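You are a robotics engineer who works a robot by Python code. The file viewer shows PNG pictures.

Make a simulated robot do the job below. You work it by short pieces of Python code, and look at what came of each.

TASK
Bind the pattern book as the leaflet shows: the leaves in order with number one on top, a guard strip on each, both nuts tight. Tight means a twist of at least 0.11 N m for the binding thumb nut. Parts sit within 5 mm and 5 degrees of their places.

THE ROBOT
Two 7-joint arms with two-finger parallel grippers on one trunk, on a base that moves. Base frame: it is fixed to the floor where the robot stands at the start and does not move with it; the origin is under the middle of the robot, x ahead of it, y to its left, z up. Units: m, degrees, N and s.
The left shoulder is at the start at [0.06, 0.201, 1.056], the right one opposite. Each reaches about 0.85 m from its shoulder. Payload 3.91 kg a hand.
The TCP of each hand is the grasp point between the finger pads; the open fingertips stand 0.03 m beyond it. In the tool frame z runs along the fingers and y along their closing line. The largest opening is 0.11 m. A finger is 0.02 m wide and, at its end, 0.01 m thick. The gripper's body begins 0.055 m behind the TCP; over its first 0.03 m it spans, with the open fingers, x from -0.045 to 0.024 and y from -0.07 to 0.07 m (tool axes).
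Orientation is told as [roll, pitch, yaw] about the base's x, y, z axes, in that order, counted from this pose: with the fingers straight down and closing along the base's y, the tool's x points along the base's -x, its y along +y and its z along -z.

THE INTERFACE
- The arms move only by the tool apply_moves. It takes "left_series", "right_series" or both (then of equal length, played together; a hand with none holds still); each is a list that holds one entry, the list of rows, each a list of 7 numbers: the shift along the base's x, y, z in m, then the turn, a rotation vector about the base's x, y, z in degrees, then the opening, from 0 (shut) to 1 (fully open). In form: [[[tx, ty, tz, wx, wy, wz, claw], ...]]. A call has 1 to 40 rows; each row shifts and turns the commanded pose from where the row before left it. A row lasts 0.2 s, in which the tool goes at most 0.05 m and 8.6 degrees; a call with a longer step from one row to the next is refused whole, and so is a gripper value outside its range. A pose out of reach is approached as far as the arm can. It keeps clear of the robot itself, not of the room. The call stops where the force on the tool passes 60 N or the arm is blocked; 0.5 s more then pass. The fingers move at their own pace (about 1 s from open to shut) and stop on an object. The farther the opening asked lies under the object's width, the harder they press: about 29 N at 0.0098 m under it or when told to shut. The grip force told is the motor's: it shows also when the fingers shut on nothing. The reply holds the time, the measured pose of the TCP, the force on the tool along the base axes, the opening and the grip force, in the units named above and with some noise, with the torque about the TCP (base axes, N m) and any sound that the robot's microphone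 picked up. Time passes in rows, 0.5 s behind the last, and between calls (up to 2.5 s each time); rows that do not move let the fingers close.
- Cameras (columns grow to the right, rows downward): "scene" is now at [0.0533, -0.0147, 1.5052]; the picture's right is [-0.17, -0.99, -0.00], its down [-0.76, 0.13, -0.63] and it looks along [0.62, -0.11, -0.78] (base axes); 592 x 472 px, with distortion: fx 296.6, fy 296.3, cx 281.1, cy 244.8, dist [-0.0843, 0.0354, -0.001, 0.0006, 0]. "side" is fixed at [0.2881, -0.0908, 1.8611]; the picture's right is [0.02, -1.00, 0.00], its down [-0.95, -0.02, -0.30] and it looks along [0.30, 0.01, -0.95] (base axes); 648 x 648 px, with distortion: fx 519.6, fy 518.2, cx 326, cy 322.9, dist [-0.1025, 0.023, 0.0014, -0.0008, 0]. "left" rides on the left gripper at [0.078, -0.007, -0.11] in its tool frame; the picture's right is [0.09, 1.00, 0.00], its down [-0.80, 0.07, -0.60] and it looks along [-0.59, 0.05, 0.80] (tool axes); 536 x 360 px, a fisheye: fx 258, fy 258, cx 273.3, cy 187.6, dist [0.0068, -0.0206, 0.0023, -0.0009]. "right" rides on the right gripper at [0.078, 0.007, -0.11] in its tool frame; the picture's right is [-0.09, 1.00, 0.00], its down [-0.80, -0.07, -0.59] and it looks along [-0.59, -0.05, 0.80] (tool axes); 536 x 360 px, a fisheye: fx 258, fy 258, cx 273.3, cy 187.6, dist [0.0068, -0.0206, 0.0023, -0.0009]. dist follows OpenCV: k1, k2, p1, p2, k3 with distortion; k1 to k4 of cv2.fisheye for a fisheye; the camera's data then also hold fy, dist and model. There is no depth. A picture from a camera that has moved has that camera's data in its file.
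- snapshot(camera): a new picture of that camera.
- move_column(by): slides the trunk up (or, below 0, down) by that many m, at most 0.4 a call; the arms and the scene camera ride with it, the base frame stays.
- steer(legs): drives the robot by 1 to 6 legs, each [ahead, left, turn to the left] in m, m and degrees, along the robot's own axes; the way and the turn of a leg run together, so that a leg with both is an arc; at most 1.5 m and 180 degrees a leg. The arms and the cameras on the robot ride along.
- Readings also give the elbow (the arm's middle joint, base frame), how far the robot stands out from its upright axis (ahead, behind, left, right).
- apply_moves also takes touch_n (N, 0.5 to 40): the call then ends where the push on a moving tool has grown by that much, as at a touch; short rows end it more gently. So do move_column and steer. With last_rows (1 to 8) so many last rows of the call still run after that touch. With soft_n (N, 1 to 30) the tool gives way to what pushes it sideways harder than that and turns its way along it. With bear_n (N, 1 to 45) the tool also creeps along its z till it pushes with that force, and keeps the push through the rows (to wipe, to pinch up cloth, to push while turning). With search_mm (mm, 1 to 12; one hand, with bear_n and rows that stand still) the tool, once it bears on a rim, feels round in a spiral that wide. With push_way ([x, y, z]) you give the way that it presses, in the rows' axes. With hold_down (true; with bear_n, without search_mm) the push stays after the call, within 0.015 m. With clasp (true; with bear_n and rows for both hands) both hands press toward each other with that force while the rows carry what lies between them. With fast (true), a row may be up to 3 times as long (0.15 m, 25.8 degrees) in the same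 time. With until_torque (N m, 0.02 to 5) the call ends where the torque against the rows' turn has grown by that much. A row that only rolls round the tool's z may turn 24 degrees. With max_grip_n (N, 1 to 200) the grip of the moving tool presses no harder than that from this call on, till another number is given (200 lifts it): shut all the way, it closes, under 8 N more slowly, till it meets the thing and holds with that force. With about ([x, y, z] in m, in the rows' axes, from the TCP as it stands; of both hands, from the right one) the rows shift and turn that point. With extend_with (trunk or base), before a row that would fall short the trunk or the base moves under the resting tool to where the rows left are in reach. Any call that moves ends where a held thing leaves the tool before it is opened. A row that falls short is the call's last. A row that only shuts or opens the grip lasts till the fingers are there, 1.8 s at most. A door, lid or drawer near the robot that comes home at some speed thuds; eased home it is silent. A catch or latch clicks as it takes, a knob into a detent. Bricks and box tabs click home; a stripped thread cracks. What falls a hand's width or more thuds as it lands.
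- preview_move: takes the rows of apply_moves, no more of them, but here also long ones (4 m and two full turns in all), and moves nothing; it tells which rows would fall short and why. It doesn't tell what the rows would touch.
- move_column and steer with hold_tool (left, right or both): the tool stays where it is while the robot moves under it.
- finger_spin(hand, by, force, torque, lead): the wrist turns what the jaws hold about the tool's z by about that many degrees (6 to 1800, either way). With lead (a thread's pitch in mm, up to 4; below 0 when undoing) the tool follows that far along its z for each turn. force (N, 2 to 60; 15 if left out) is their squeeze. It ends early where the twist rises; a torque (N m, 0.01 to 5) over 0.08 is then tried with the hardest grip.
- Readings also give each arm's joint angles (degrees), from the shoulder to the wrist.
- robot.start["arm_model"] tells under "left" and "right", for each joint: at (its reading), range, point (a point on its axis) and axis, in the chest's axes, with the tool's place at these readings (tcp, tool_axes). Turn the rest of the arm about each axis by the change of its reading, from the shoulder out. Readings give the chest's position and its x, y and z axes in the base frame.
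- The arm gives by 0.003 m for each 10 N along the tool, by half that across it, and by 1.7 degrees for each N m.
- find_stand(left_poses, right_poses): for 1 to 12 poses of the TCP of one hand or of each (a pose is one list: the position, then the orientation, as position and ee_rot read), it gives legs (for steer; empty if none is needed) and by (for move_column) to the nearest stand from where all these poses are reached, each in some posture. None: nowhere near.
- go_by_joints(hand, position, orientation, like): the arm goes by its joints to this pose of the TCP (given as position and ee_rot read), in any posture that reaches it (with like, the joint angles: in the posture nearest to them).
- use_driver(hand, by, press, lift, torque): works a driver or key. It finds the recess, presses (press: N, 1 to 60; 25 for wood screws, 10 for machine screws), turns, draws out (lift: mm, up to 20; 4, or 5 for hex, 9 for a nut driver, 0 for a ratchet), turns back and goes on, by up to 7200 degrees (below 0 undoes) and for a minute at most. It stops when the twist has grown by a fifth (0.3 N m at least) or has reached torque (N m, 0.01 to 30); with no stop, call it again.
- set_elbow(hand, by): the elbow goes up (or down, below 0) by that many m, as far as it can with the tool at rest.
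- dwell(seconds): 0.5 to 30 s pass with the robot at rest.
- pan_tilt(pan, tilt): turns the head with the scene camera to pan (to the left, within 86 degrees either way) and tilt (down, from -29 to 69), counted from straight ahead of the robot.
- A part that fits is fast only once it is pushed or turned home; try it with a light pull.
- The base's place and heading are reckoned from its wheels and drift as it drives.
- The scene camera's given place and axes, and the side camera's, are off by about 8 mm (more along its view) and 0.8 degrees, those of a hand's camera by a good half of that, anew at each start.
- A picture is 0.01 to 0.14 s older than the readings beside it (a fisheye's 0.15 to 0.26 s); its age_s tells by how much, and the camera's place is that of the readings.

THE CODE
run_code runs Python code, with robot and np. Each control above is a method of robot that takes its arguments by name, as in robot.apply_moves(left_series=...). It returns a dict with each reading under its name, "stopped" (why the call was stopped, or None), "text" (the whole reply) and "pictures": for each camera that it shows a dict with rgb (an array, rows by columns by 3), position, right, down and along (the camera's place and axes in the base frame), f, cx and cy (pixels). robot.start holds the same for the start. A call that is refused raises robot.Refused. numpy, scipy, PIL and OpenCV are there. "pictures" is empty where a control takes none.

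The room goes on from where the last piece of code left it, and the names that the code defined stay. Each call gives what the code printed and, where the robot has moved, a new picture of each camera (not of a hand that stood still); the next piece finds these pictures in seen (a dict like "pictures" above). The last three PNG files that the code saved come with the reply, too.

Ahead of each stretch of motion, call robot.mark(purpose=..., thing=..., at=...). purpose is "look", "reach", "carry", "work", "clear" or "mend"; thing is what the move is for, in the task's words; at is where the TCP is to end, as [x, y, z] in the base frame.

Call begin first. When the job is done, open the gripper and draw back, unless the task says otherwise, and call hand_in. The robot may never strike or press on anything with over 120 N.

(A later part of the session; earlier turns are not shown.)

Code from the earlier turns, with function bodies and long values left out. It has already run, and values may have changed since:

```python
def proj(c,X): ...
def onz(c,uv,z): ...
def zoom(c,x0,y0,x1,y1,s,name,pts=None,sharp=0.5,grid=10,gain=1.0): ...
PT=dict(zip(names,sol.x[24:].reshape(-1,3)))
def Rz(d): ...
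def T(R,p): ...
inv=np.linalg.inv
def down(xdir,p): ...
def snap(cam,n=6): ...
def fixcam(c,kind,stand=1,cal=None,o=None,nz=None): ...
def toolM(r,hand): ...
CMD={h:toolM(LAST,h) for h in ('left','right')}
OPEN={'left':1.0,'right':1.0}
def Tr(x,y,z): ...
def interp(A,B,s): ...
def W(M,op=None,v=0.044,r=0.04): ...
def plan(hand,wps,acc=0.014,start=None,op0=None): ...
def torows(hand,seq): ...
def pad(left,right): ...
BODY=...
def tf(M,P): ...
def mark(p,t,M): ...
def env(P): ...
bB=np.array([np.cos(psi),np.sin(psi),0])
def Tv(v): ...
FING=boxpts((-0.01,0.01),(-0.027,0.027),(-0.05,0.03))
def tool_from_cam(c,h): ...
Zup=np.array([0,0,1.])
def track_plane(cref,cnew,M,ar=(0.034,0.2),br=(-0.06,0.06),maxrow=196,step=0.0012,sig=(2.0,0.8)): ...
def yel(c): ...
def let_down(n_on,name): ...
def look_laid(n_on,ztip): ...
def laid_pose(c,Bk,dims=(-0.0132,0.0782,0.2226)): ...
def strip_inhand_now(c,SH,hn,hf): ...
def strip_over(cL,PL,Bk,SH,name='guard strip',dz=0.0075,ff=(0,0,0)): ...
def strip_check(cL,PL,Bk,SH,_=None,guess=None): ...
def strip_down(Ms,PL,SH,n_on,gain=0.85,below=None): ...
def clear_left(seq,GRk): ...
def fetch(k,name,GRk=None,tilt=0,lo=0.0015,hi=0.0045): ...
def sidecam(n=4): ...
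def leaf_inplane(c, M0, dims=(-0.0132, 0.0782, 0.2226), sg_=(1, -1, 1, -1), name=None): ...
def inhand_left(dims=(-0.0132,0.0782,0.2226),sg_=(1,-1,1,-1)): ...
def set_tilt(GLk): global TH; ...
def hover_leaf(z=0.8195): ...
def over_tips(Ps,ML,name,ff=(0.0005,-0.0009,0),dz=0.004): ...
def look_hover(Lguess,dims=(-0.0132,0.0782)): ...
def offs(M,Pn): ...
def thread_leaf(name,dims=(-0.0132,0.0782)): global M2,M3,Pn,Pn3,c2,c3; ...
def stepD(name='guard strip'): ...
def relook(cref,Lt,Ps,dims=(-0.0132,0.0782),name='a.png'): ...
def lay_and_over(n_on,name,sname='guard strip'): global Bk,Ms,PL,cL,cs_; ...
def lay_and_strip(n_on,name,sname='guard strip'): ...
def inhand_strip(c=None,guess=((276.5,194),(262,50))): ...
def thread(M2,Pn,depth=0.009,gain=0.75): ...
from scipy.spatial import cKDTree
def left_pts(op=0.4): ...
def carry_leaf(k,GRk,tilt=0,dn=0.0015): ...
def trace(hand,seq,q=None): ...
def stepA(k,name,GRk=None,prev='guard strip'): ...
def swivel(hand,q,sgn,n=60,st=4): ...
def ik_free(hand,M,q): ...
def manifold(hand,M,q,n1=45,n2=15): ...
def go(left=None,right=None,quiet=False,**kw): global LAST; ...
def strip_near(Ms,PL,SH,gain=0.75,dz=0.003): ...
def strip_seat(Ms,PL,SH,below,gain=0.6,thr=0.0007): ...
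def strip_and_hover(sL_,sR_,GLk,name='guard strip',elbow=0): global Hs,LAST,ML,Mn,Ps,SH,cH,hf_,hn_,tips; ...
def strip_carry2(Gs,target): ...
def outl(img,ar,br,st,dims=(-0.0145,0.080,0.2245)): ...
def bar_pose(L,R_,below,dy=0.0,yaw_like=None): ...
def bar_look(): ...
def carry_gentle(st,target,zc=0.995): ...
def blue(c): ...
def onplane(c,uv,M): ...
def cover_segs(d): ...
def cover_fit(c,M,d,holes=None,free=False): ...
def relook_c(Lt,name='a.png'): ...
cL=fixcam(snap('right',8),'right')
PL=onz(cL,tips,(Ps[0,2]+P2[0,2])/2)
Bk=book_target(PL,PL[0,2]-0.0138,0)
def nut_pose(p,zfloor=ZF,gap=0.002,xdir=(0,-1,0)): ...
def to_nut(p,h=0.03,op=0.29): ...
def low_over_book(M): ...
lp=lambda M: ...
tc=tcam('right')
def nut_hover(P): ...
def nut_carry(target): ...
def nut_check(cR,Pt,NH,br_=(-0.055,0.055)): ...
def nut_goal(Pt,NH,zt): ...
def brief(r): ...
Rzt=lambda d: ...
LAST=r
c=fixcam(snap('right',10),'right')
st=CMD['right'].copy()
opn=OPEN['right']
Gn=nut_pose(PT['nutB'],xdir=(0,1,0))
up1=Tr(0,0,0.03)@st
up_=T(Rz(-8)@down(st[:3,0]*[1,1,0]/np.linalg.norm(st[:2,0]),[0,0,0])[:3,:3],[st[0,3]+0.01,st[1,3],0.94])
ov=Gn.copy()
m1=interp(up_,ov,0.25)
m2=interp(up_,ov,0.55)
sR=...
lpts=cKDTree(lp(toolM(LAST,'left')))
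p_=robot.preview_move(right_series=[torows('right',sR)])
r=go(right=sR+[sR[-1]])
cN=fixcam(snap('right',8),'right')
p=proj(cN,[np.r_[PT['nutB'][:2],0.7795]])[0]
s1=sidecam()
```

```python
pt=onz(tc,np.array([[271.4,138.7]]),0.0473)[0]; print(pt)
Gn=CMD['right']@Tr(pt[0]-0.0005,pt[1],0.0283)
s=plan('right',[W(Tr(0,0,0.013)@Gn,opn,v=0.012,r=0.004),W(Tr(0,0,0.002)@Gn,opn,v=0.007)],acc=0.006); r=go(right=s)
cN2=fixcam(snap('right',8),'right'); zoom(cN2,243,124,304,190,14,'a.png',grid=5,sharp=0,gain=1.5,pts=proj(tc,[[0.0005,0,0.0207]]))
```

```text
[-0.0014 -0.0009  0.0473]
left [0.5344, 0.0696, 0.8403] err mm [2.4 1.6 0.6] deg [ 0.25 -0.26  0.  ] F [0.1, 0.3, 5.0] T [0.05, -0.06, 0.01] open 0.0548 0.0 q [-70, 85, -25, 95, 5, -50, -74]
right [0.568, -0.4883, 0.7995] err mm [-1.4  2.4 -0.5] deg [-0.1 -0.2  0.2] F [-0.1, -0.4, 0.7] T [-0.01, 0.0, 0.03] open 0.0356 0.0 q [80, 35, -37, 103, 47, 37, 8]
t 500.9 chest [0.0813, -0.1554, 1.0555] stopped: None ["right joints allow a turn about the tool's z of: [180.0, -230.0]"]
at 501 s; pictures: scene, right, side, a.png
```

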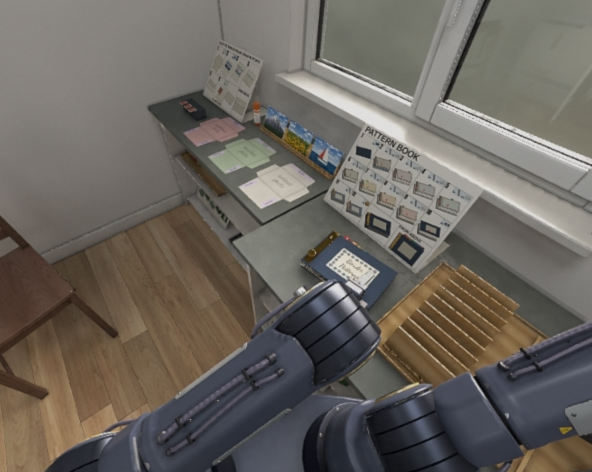

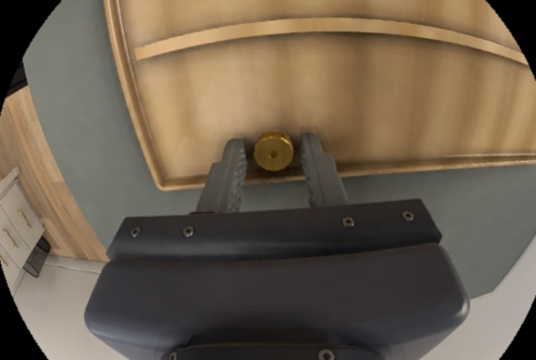

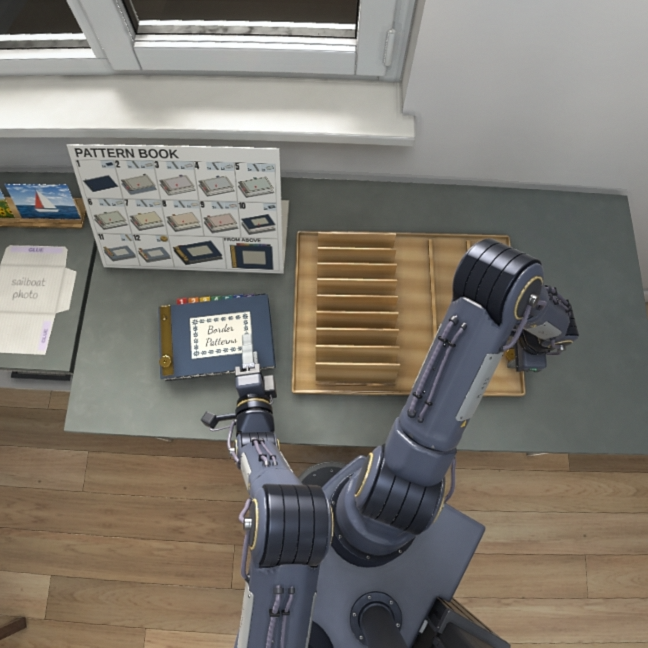

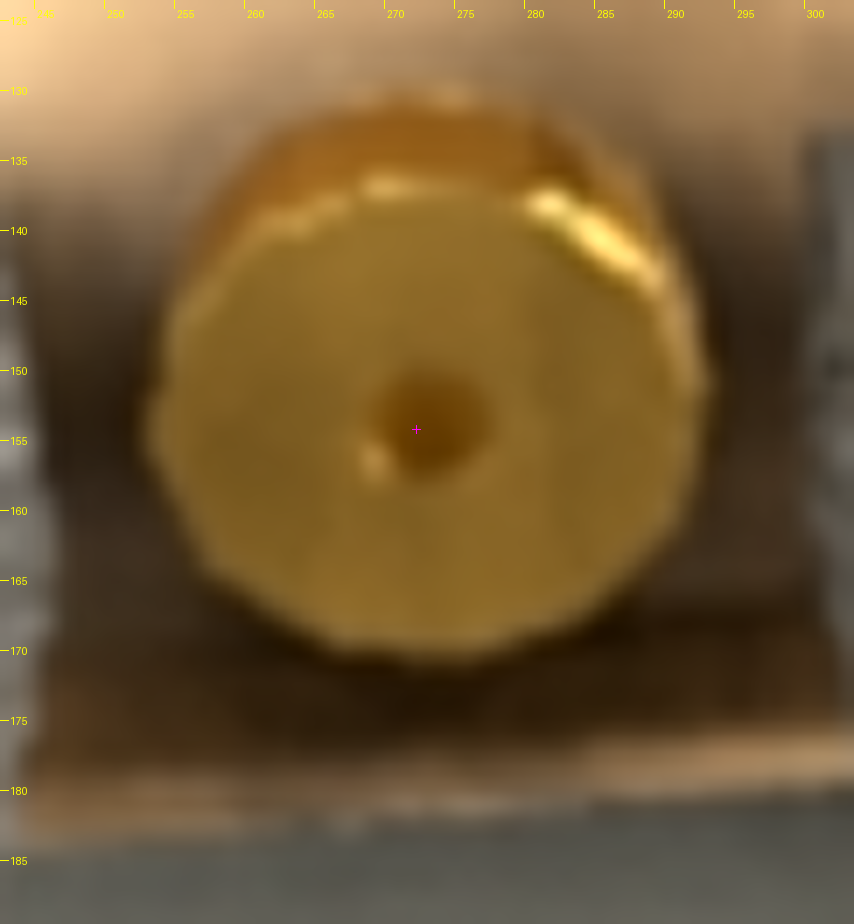

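```python
G2=Tr(0,0,-0.0013)@CMD['right']; r=go(right=[(G2,opn),(G2,0)])
cN3=fixcam(snap('right',8),'right'); zoom(cN3,243,124,304,190,14,'b.png',grid=5,sharp=0,gain=1.5)
if 0.02<r['right_opening']<0.025 and np.linalg.norm(r['right_contact_force'])<6:
    tgt=down(-bB,np.r_[(PL[1]+bB*0.014)[:2],PL[1,2]+0.052]); st=CMD['right']; up_=st.copy(); up_[2,3]=0.935; ov=tgt.copy(); ov[2,3]=0.94
    m1=interp(up_,ov,0.5); m1[:3,3]=[0.68,-0.1,0.955]; m2=interp(up_,ov,0.8); m2[:3,3]=[0.7,0.12,0.96]
    sR=plan('right',[W(Tr(0,0,0.018)@st,0,v=0.015,r=0.004),W(up_,0,v=0.04,r=0.06),W(m1,0,r=0.12),W(m2,0,r=0.08),W(ov,0,r=0.05),W(tgt,0,v=0.03)],acc=0.011)
    dmin=min(lpts.query(tf(M,np.r_[BODY,FING]))[0].min() for M,_ in sR); lf=min(env(tf(M,np.r_[BODY,FING]))[2] for M,_ in sR); print(len(sR),'hands apart',dmin,'leaflet',lf)
    p_=robot.preview_move(right_series=[torows('right',sR)]); print(p_['text'])
    if 'every row' in p_['text'] and dmin>0.04 and lf>0.04:
        mark('carry','second thumb nut',tgt); r=go(right=sR+[sR[-1]]); print(r['right_elbow'])
        cP=fixcam(snap('right',8),'right'); cPt,p,rms,n=track_plane(cL,cP,Bk,ar=(0.04,0.15),br=(-0.055,0.055)); print(p[:3]*1000,rms,n)
        pr=proj(cPt,PL); print(pr,tf(inv(tool_from_cam(cPt,'right')),PL).round(4))
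        zoom(cP,243,95,304,180,11,'a.png',pts=pr,grid=5,sharp=0,gain=1.0)
```

```text
left [0.5344, 0.0696, 0.8403] err mm [2.4 1.6 0.6] deg [ 0.25 -0.26  0.  ] F [0.1, 0.6, 6.2] T [0.06, -0.06, -0.02] open 0.0548 0.1 q [-70, 85, -25, 95, 5, -50, -74]
right [0.5678, -0.4895, 0.7973] err mm [-1.6  1.2 -1.4] deg [-0.1 -0.1  0.2] F [-0.5, 0.3, 0.0] T [0.0, 0.01, 0.03] open 0.0239 29.7 q [80, 35, -37, 102, 47, 37, 8]
t 501.8 chest [0.0813, -0.1554, 1.0555] stopped: None ["right joints allow a turn about the tool's z of: [180.0, -230.0]"]
28 hands apart 0.11232257391250253 leaflet 0.1355637858222173
every row is in reach
left [0.5344, 0.0697, 0.8403] err mm [2.4 1.7 0.6] deg [ 0.13 -0.18  0.  ] F [-1.0, 0.1, 5.9] T [0.05, -0.02, 0.01] open 0.0548 0.0 q [-71, 85, -25, 95, 5, -50, -75]
right [0.6354, 0.2723, 0.8613] err mm [-1.4  2.4 -0.6] deg [-0.2  -0.03 -0.05] F [-0.2, -0.1, -1.5] T [-0.03, 0.02, 0.02] open 0.0239 29.0 q [2, 62, -11, 51, -12, 65, 49]
t 507.8 chest [0.0808, -0.1543, 1.0575] stopped: None ["right joints allow a turn about the tool's z of: [140.0, -240.0]"]
[0.4855, 0.0302, 1.2006]
[-2.2664 -0.6956 -0.6572] 0.5645014582843104 8042
[[253.9582 -23.7084]
 [267.6797 117.2031]] [[ 0.1133 -0.0019  0.0521]
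 [ 0.0136 -0.0023  0.0523]]
at 508 s; pictures: scene, right, side, b.png, a.png
```

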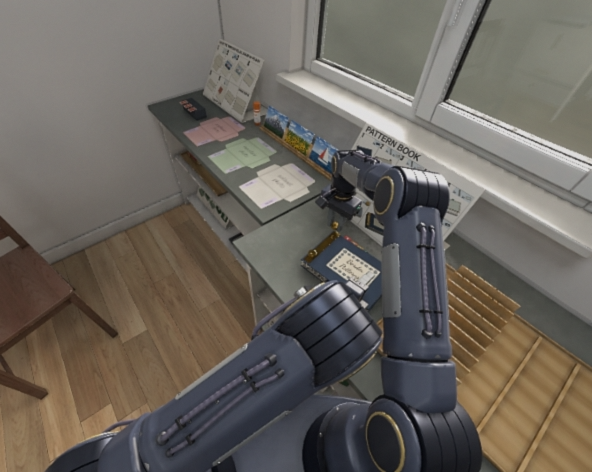

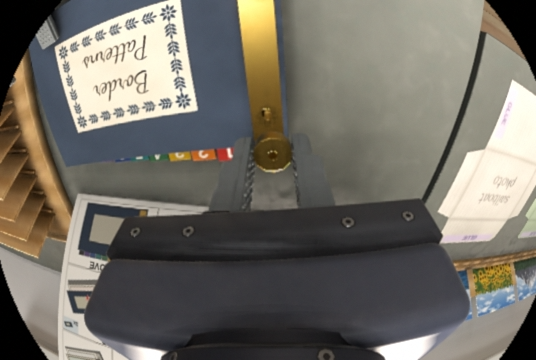

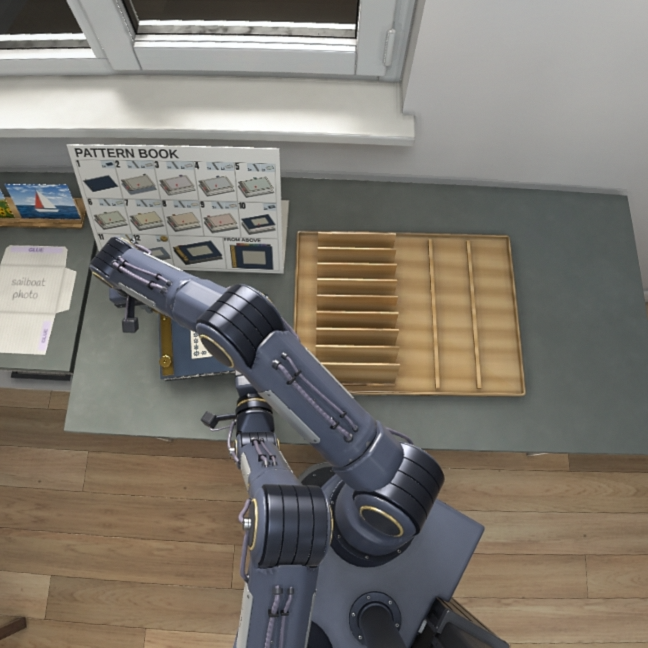

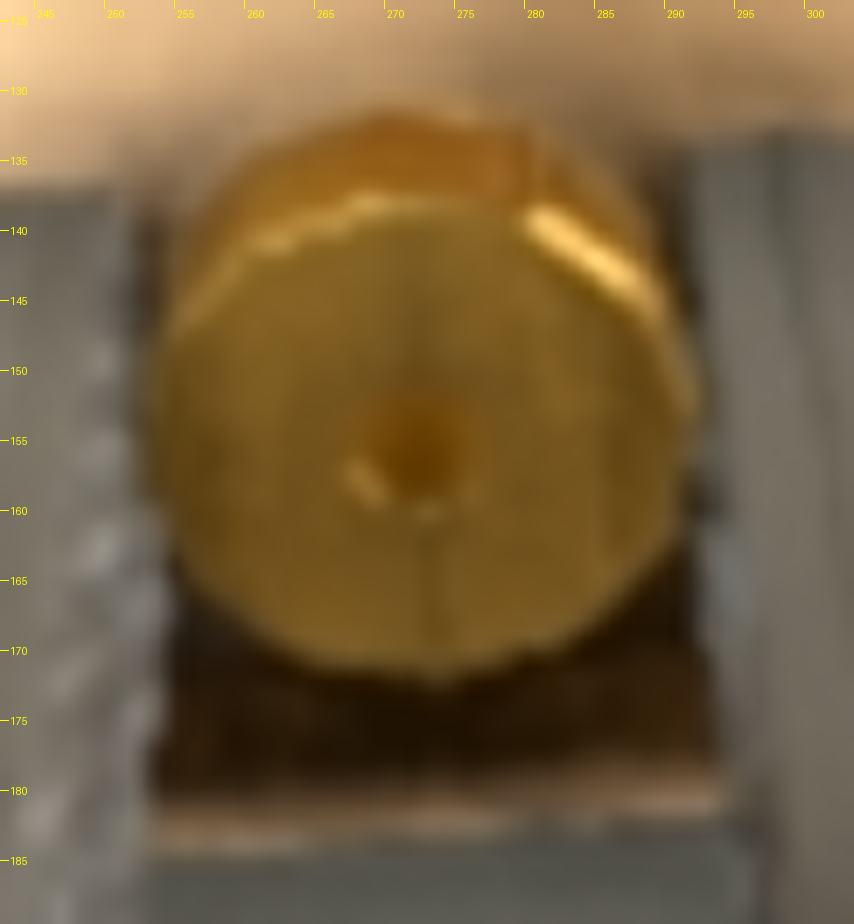

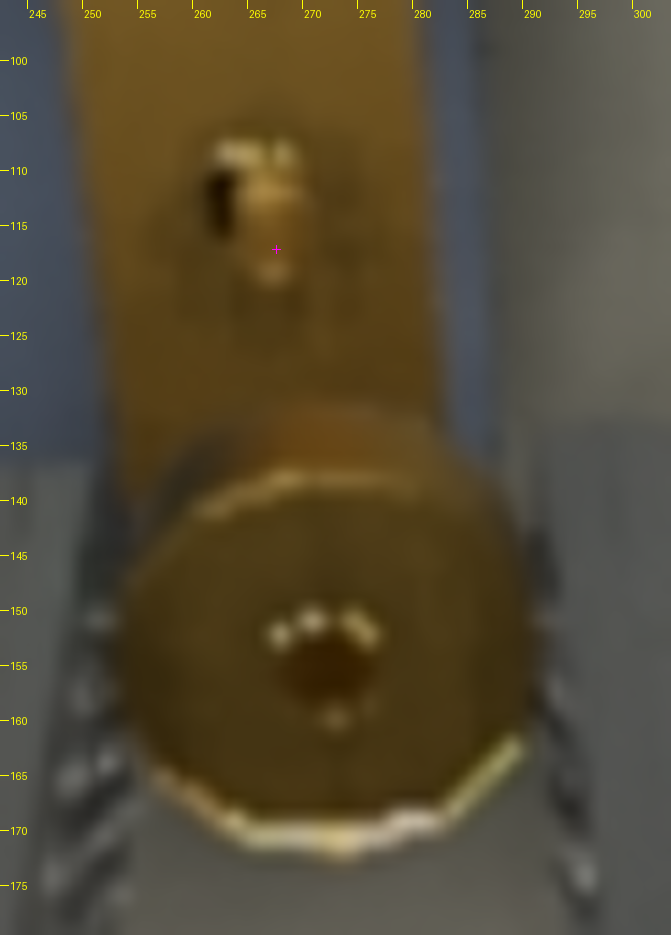

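```python
Pt2=onz(cPt,np.array([[267.5,117.5]]),PL[1,2])[0]; cR2=cPt; NH2=np.array([0.0007,0.0001,0.0187])
Mn=tool_from_cam(cR2,'right'); t=tf(inv(Mn),[Pt2])[0]; print(t)
Tg=CMD['right']@Tr(t[0]-NH2[0],t[1]-NH2[1],t[2]-0.0335); mark('carry','second thumb nut',Tg)
s=plan('right',[W(Tr(0,0,0.007)@Tg,0,v=0.01,r=0.005),W(Tg,0,v=0.005)],acc=0.005); r=go(right=s+[s[-1]])
Mq,tq,cq=nut_check(cR2,Pt2,NH2)
```

```text
[ 0.0134 -0.0025  0.0523]
left [0.5345, 0.0697, 0.8403] err mm [2.5 1.7 0.6] deg [ 0.13 -0.18  0.  ] F [-0.7, 0.6, 5.4] T [0.05, -0.03, -0.01] open 0.0548 0.0 q [-71, 85, -25, 95, 5, -50, -75]
right [0.6242, 0.2683, 0.8429] err mm [-0.6  3.  -0.2] deg [-0.2  -0.03 -0.05] F [0.3, 0.2, 1.8] T [-0.01, 0.04, 0.01] open 0.0239 28.8 q [2, 62, -11, 55, -12, 61, 50]
t 509.2 chest [0.0808, -0.1543, 1.0575] stopped: None ["right joints allow a turn about the tool's z of: [140.0, -240.0]"]
tip in tool mm [ 1.38 -0.08 32.56] minus hole [ 0.68 -0.18] lean deg [0.06 0.04] rms 0.4 7963
at 509 s; pictures: scene, right, side, a.png
```

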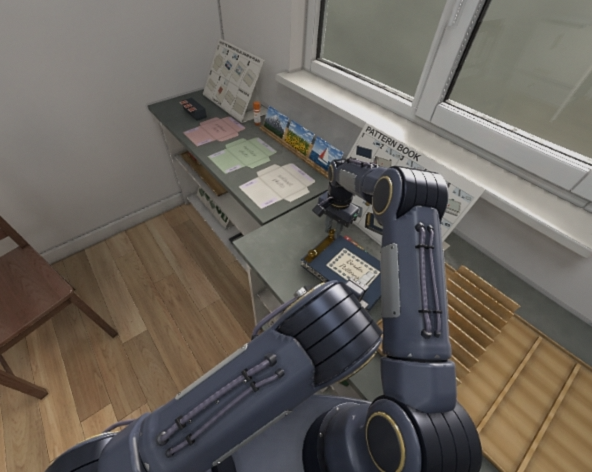

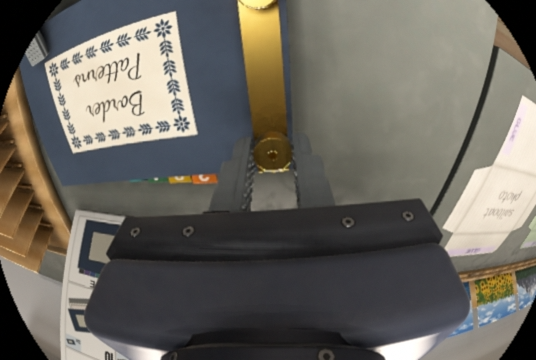

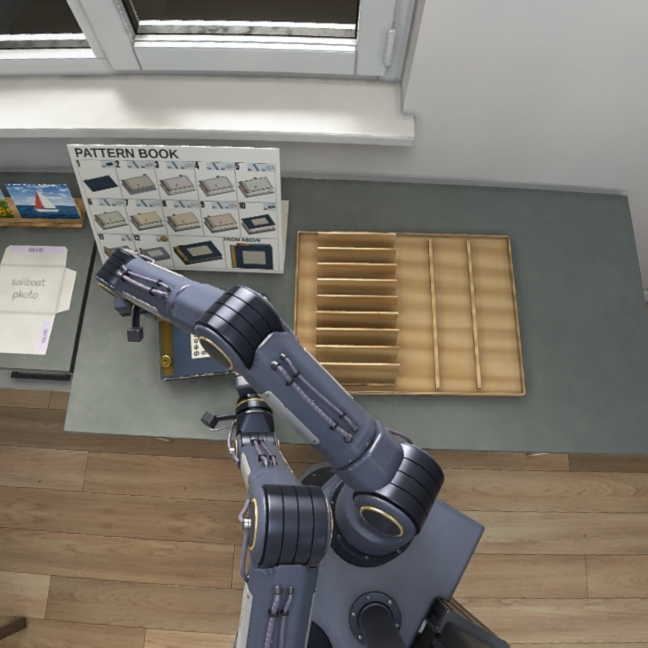

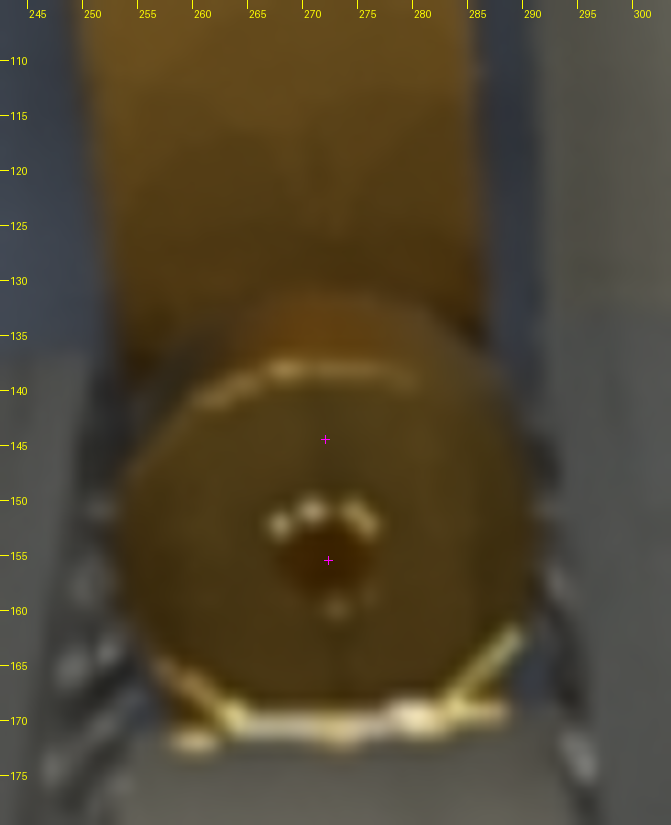

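```python
st=CMD['right'].copy(); Tg=st@Tr(0.0004,-0.0001,0.0032)
r=go(right=[(interp(st,Tg,0.6),0),(Tg,0)])
if np.linalg.norm(r['right_contact_force'])<8:
    mark('work','second thumb nut',Tr(0,0,-0.009)@Tg)
    seq=[(Tg,0)]+[(Tg@Rzt(d),0) for d in (6,18,36,56,76,94,106,110,110)]
    r=go(right=seq,bear_n=3,quiet=True); brief(r); print('sank',Tg[2,3]-r['right_position'][2])
    CMD['right']=T(seq[-1][0][:3,:3],np.r_[Tg[:2,3],r['right_position'][2]])
    c=fixcam(snap('right',6),'right'); zoom(c,223,90,324,190,9,'a.png',pts=proj(tc,[NH2]),grid=5,sharp=0)
```

```text
left [0.5345, 0.0697, 0.8403] err mm [2.5 1.7 0.6] deg [ 0.15 -0.28  0.  ] F [-0.9, -0.3, 5.4] T [0.02, -0.05, 0.04] open 0.0548 0.1 q [-71, 85, -25, 95, 5, -50, -75]
right [0.6231, 0.2675, 0.8394] err mm [-1.3  2.4 -0.5] deg [-0.2  -0.03 -0.05] F [-0.5, -0.6, 0.0] T [0.01, -0.01, -0.01] open 0.0239 29.4 q [2, 62, -11, 56, -12, 60, 50]
t 509.9 chest [0.0808, -0.1543, 1.0575] stopped: None ["right joints allow a turn about the tool's z of: [140.0, -240.0]"]
['time_s: 512.2', 'right_position: [0.6231, 0.2669, 0.8323]', 'right_contact_force: [-1.0, -3.2, 2.5]', 'right_wrist_torque: [-0.02, -0.06, 0.0]', 'right_opening: 0.0239', 'right_joint angles: [-6.8, 66.7, -33.3, 54.8, 11.9, 60.6, 149.0]', "right joints allow a turn about the tool's z of: [30.0, -350.0]"]
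sank 0.007613421431668543
at 512 s; pictures: scene, right, side, a.png
```

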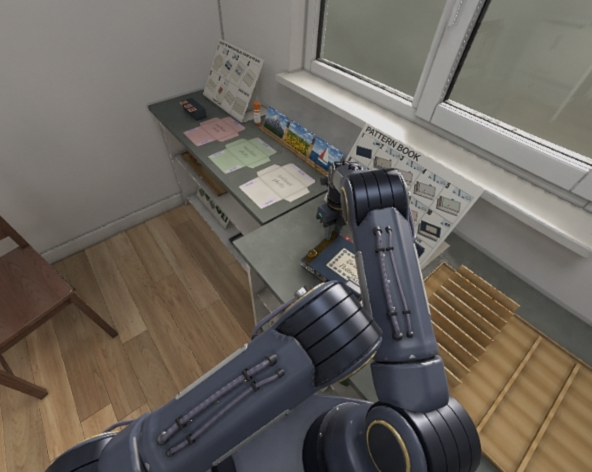

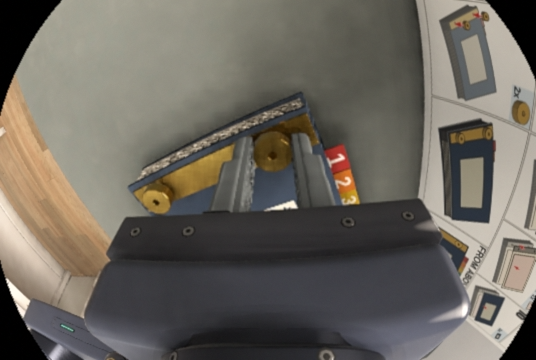

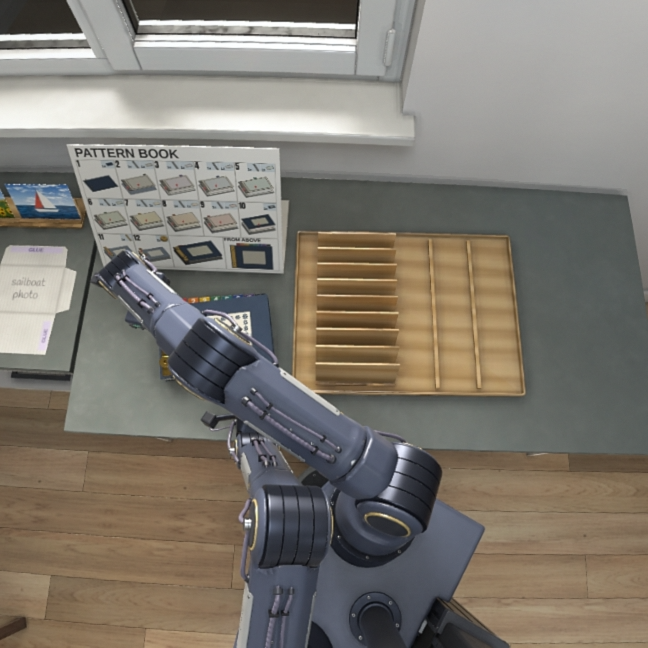

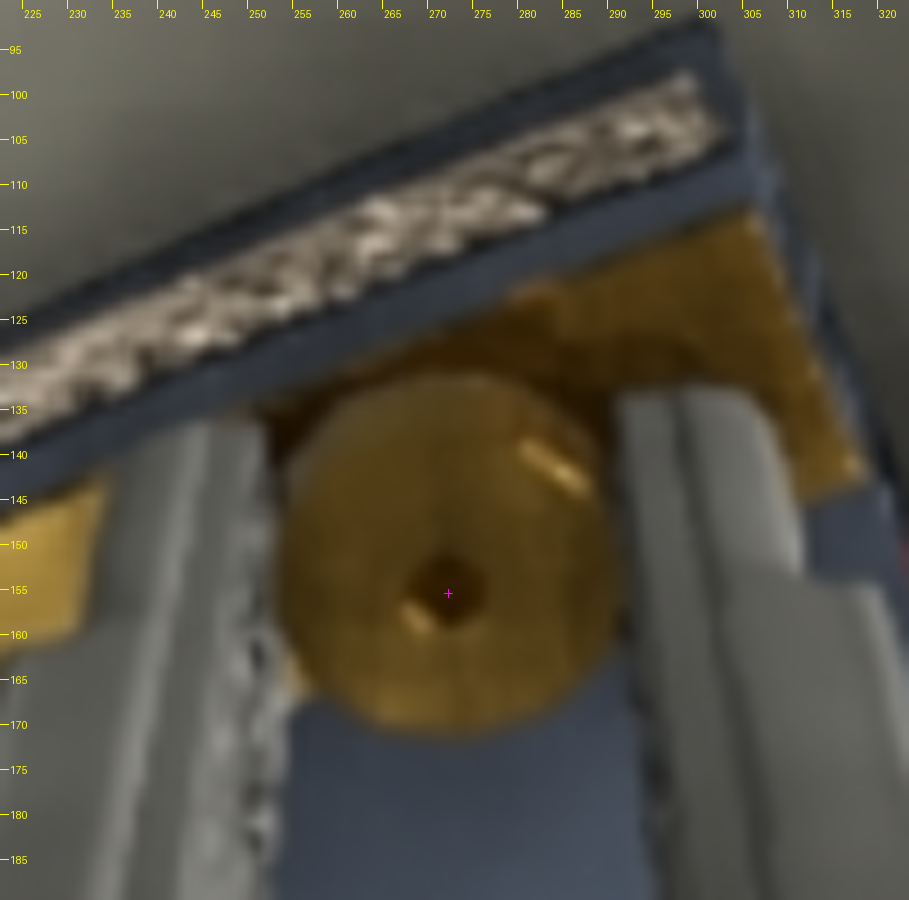

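```python
prof=np.cumsum([8,16]+[23.8]*10+[18,8]); turned=110
def stroke(shift):
    M0=Tv(shift)@CMD['right']
    back=[(M0,0.31)]+[(M0@Rzt(-d),0.31) for d in prof]; Mb=back[-1][0]
    p_=robot.preview_move(right_series=[torows('right',back+[(Mb@Rzt(d),0.31) for d in prof])])
    if 'every row' not in p_['text']: print(p_['text']); return None
    r=go(right=[(CMD['right'],0.31)][:0]+back+[(Mb,0.31),(Mb,0)],quiet=True)
    print('grip',r['right_opening'],r['right_contact_force'],r['right_position'],r['right_joint angles'][-1])
    if r['stopped'] or not 0.0205<r['right_opening']<0.026 or np.linalg.norm(r['right_contact_force'])>12: return None
    r=go(right=[(Mb@Rzt(d),0) for d in prof],until_torque=0.08,quiet=True)
    print('end',r['right_contact_force'],r['right_wrist_torque'],r['right_position'],r['stopped']); return r
r=stroke(np.array([-0.00015,-0.0005,0.0003]))
c=fixcam(snap('right',6),'right'); zoom(c,223,90,324,190,9,'a.png',pts=proj(tc,[NH2]),grid=5,sharp=0)
```

```text
grip 0.0228 [0.4, 1.4, -0.4] [0.6236, 0.2672, 0.8316] -114.7
end [1.8, 3.2, 1.0] [0.03, -0.03, 0.02] [0.6233, 0.267, 0.8315] None
at 521 s; pictures: scene, side, a.png
```

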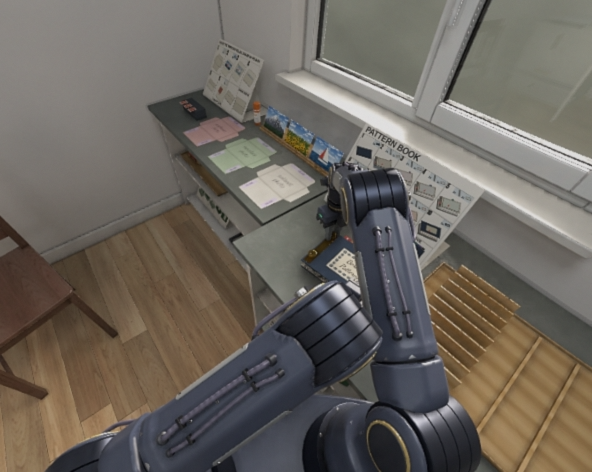

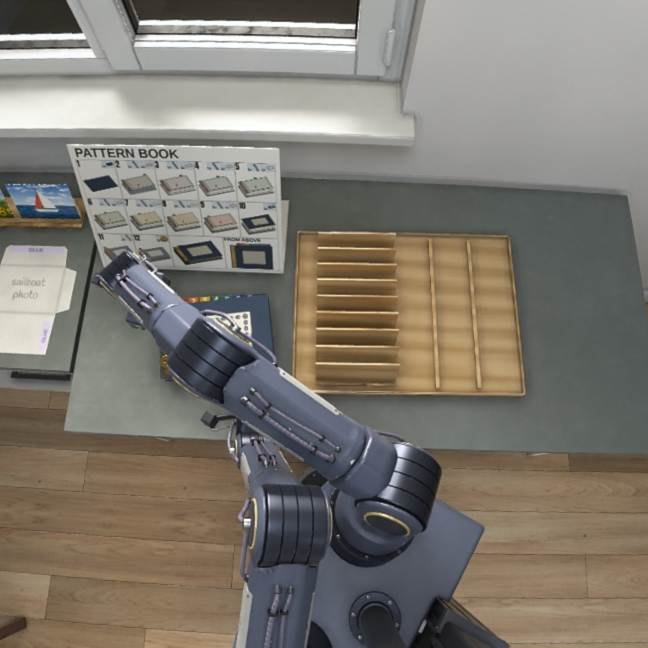

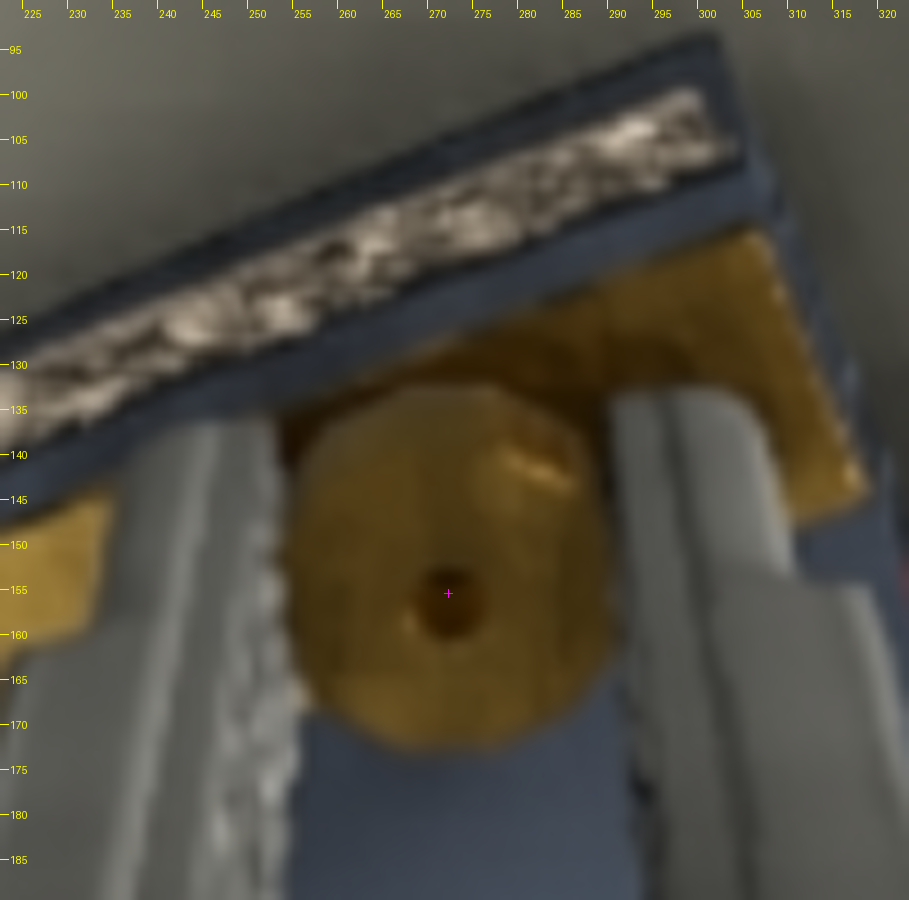

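```python
ok=True
for sh in ([0.0001,0.0002,-0.0003],[0,0,-0.0005]):
    r=stroke(np.array(sh))
    if r is None or r['stopped']: ok=False; break
c=fixcam(snap('right',6),'right'); zoom(c,223,90,324,190,9,'a.png',pts=proj(tc,[NH2]),grid=5,sharp=0)
if ok:
    r=robot.finger_spin(hand='right',by=1000,force=15,torque=0.17,lead=0.8); LAST=r; print(r['text'])
    CMD['right']=toolM(r,'right'); OPEN['right']=r['right_opening']/0.11
    c=fixcam(snap('right',10),'right'); zoom(c,220,80,330,200,9,'b.png',grid=10,sharp=0.3,gain=1.4)
```

```text
grip 0.0235 [-1.2, -0.2, -0.2] [0.624, 0.2671, 0.8325] -114.8
end [0.2, -2.4, 0.3] [-0.11, 0.08, -0.01] [0.6237, 0.2674, 0.8316] None
grip 0.0232 [-0.1, 0.7, -0.5] [0.6234, 0.2685, 0.8327] -114.7
end [2.9, -1.1, -0.6] [-0.04, 0.0, 0.01] [0.6242, 0.2674, 0.8334] None
time_s: 583.5
left_position: [0.5347, 0.0698, 0.8402]
left_ee_rot: [70.9, -0.1, -80.1]
left_contact_force: [-0.4, 0.4, 5.4]
left_mean force: [0.0, 0.02, 5.88]
left_still pressing with: 6
left_wrist_torque: [0.06, -0.1, -0.07]
left_opening: 0.0549
left_grasp_force: 0.0
left_joint angles: [-70.6, 85.3, -24.8, 95.3, 5.3, -49.6, -74.6]
left_elbow: [0.238, -0.0484, 1.189]
right_position: [0.6233, 0.2678, 0.83]
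right_ee_rot: [-0.6, -0.1, -43.4]
right_contact_force: [-0.7, 0.5, 0.8]
right_mean force: [-0.55, 0.18, 0.05]
right_wrist_torque: [0.01, 0.01, 0.01]
right_opening: 0.0377
right_grasp_force: 0.0
right_joint angles: [1.9, 63.7, -12.6, 54.4, -9.9, 60.8, 102.0]
right_elbow: [0.4827, 0.0346, 1.1974]
trunk travel left (down, up): [-0.5, 0.09]
robot x, y, heading: [0.0781, -0.1527, 61.2]
stands out: [0.694, 0.287, 0.29, 0.329]
chest position: [0.0792, -0.1527, 1.0553]
chest axes: [[0.4824, 0.8759, -0.002], [-0.8759, 0.4824, 0.0012], [0.002, 0.0011, 1.0]]
head pan, tilt: [-9.6, 50.8]
fingers rolled: 506.0
strokes: 5
stopped: the twist at the wrist rose to the torque asked for
at 584 s; pictures: scene, right, side, a.png, b.png
```

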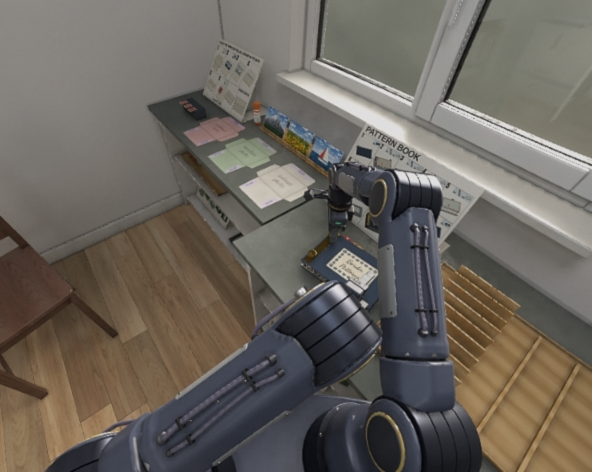

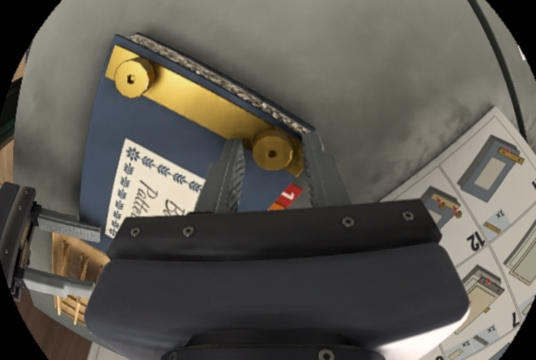

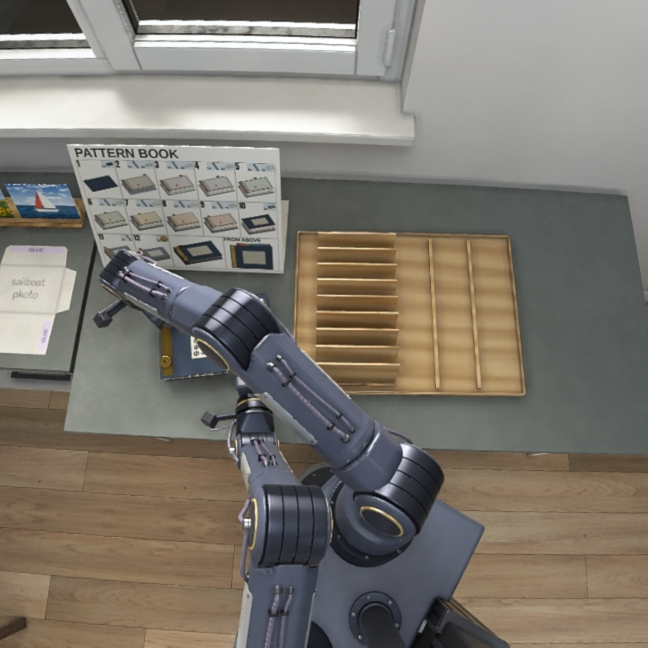

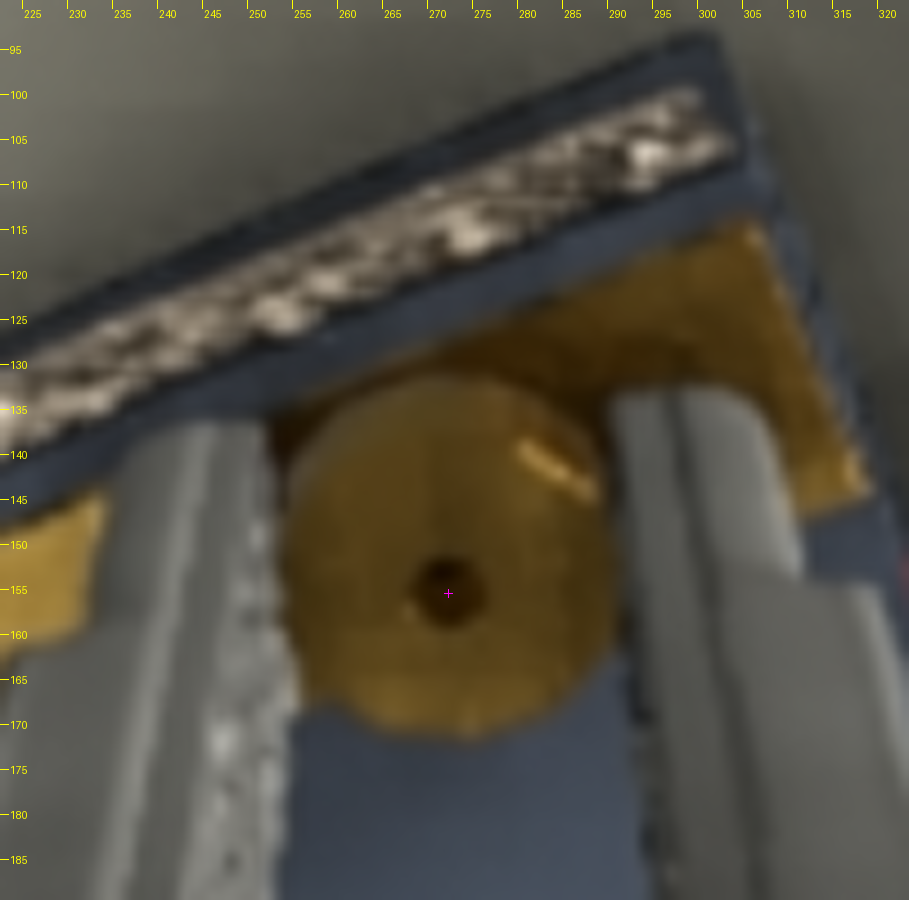

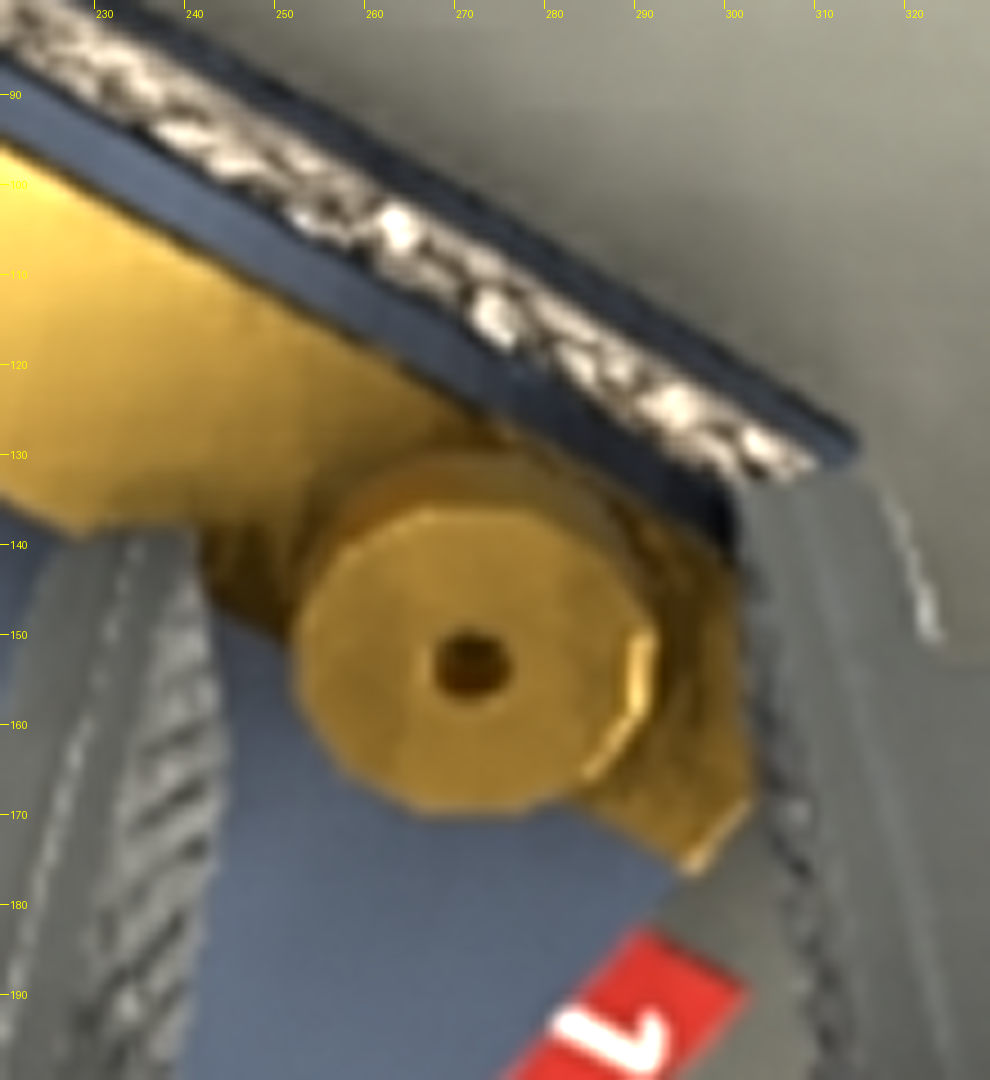

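```python
CMD['left']=toolM(LAST,'left'); OPEN['left']=0.5; st=CMD['right'].copy(); sl=CMD['left'].copy()
endR=down(np.array([-0.77,0.64,0])/np.linalg.norm([0.77,0.64]),[0.64,-0.16,0.99])
up_=T(interp(st,endR,0.3)[:3,:3],[st[0,3]+0.015,st[1,3]-0.02,0.96])
sR=plan('right',[W(Tr(0,0,0.03)@st,OPEN['right'],v=0.02,r=0.01),W(up_,0.7,v=0.04,r=0.07),W(interp(up_,endR,0.5)@Tr(0,0,-0.01),1.0,r=0.1),W(endR,1.0)])
endL=Tv(-bB*0.1+Zup*0.05)@sl
sL=plan('left',[W(Tr(0,0,0.025)@sl,0.5,v=0.015,r=0.01),W(Tv(-bB*0.06+Zup*0.04)@sl,0.55,v=0.03,r=0.02),W(endL,0.9,v=0.03)],acc=0.008)
l_,r_=pad(sL,sR); print('apart',min(cKDTree(lp(a[0])).query(tf(b[0],np.r_[BODY,FING]))[0].min() for a,b in zip(l_,r_)))
p_=robot.preview_move(left_series=[torows('left',l_)],right_series=[torows('right',r_)]); print(p_['text'])
if 'every row' in p_['text']:
    mark('clear','pattern book',endR); r=go(left=sL,right=sR)
    s1=sidecam(8); zoom(s1,150,285,290,390,7,'a.png')
    c=fixcam(snap('left',6),'left'); zoom(c,60,0,330,230,4,'b.png')
    c=fixcam(snap('right',6),'right'); zoom(c,0,0,536,230,2,'c.png')
```

```text
apart 0.10558209584407872
every row is in reach
left [0.4338, 0.0537, 0.8878] err mm [-2.2  0.2 -2.4] deg [-0.37  0.95 -0.3 ] F [-0.7, 0.1, -0.7] T [-0.02, 0.04, 0.0] open 0.0987 0.1 q [-76, 73, -25, 120, 4, -60, -74]
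right [0.6419, -0.1619, 0.9889] err mm [ 1.9 -1.9 -1.1] deg [ 0.29 -0.11  0.13] F [0.6, -1.3, 0.1] T [0.01, 0.0, 0.03] open 0.11 0.0 q [21, 2, -28, 108, -14, 55, 58]
t 587.8 chest [0.081, -0.155, 1.055] stopped: None ["left joints allow a turn about the tool's z of: [50.0, -360.0]", "right joints allow a turn about the tool's z of: [110.0, -230.0]"]
at 588 s; pictures: scene, right, left, side, a.png, b.png, c.png
```

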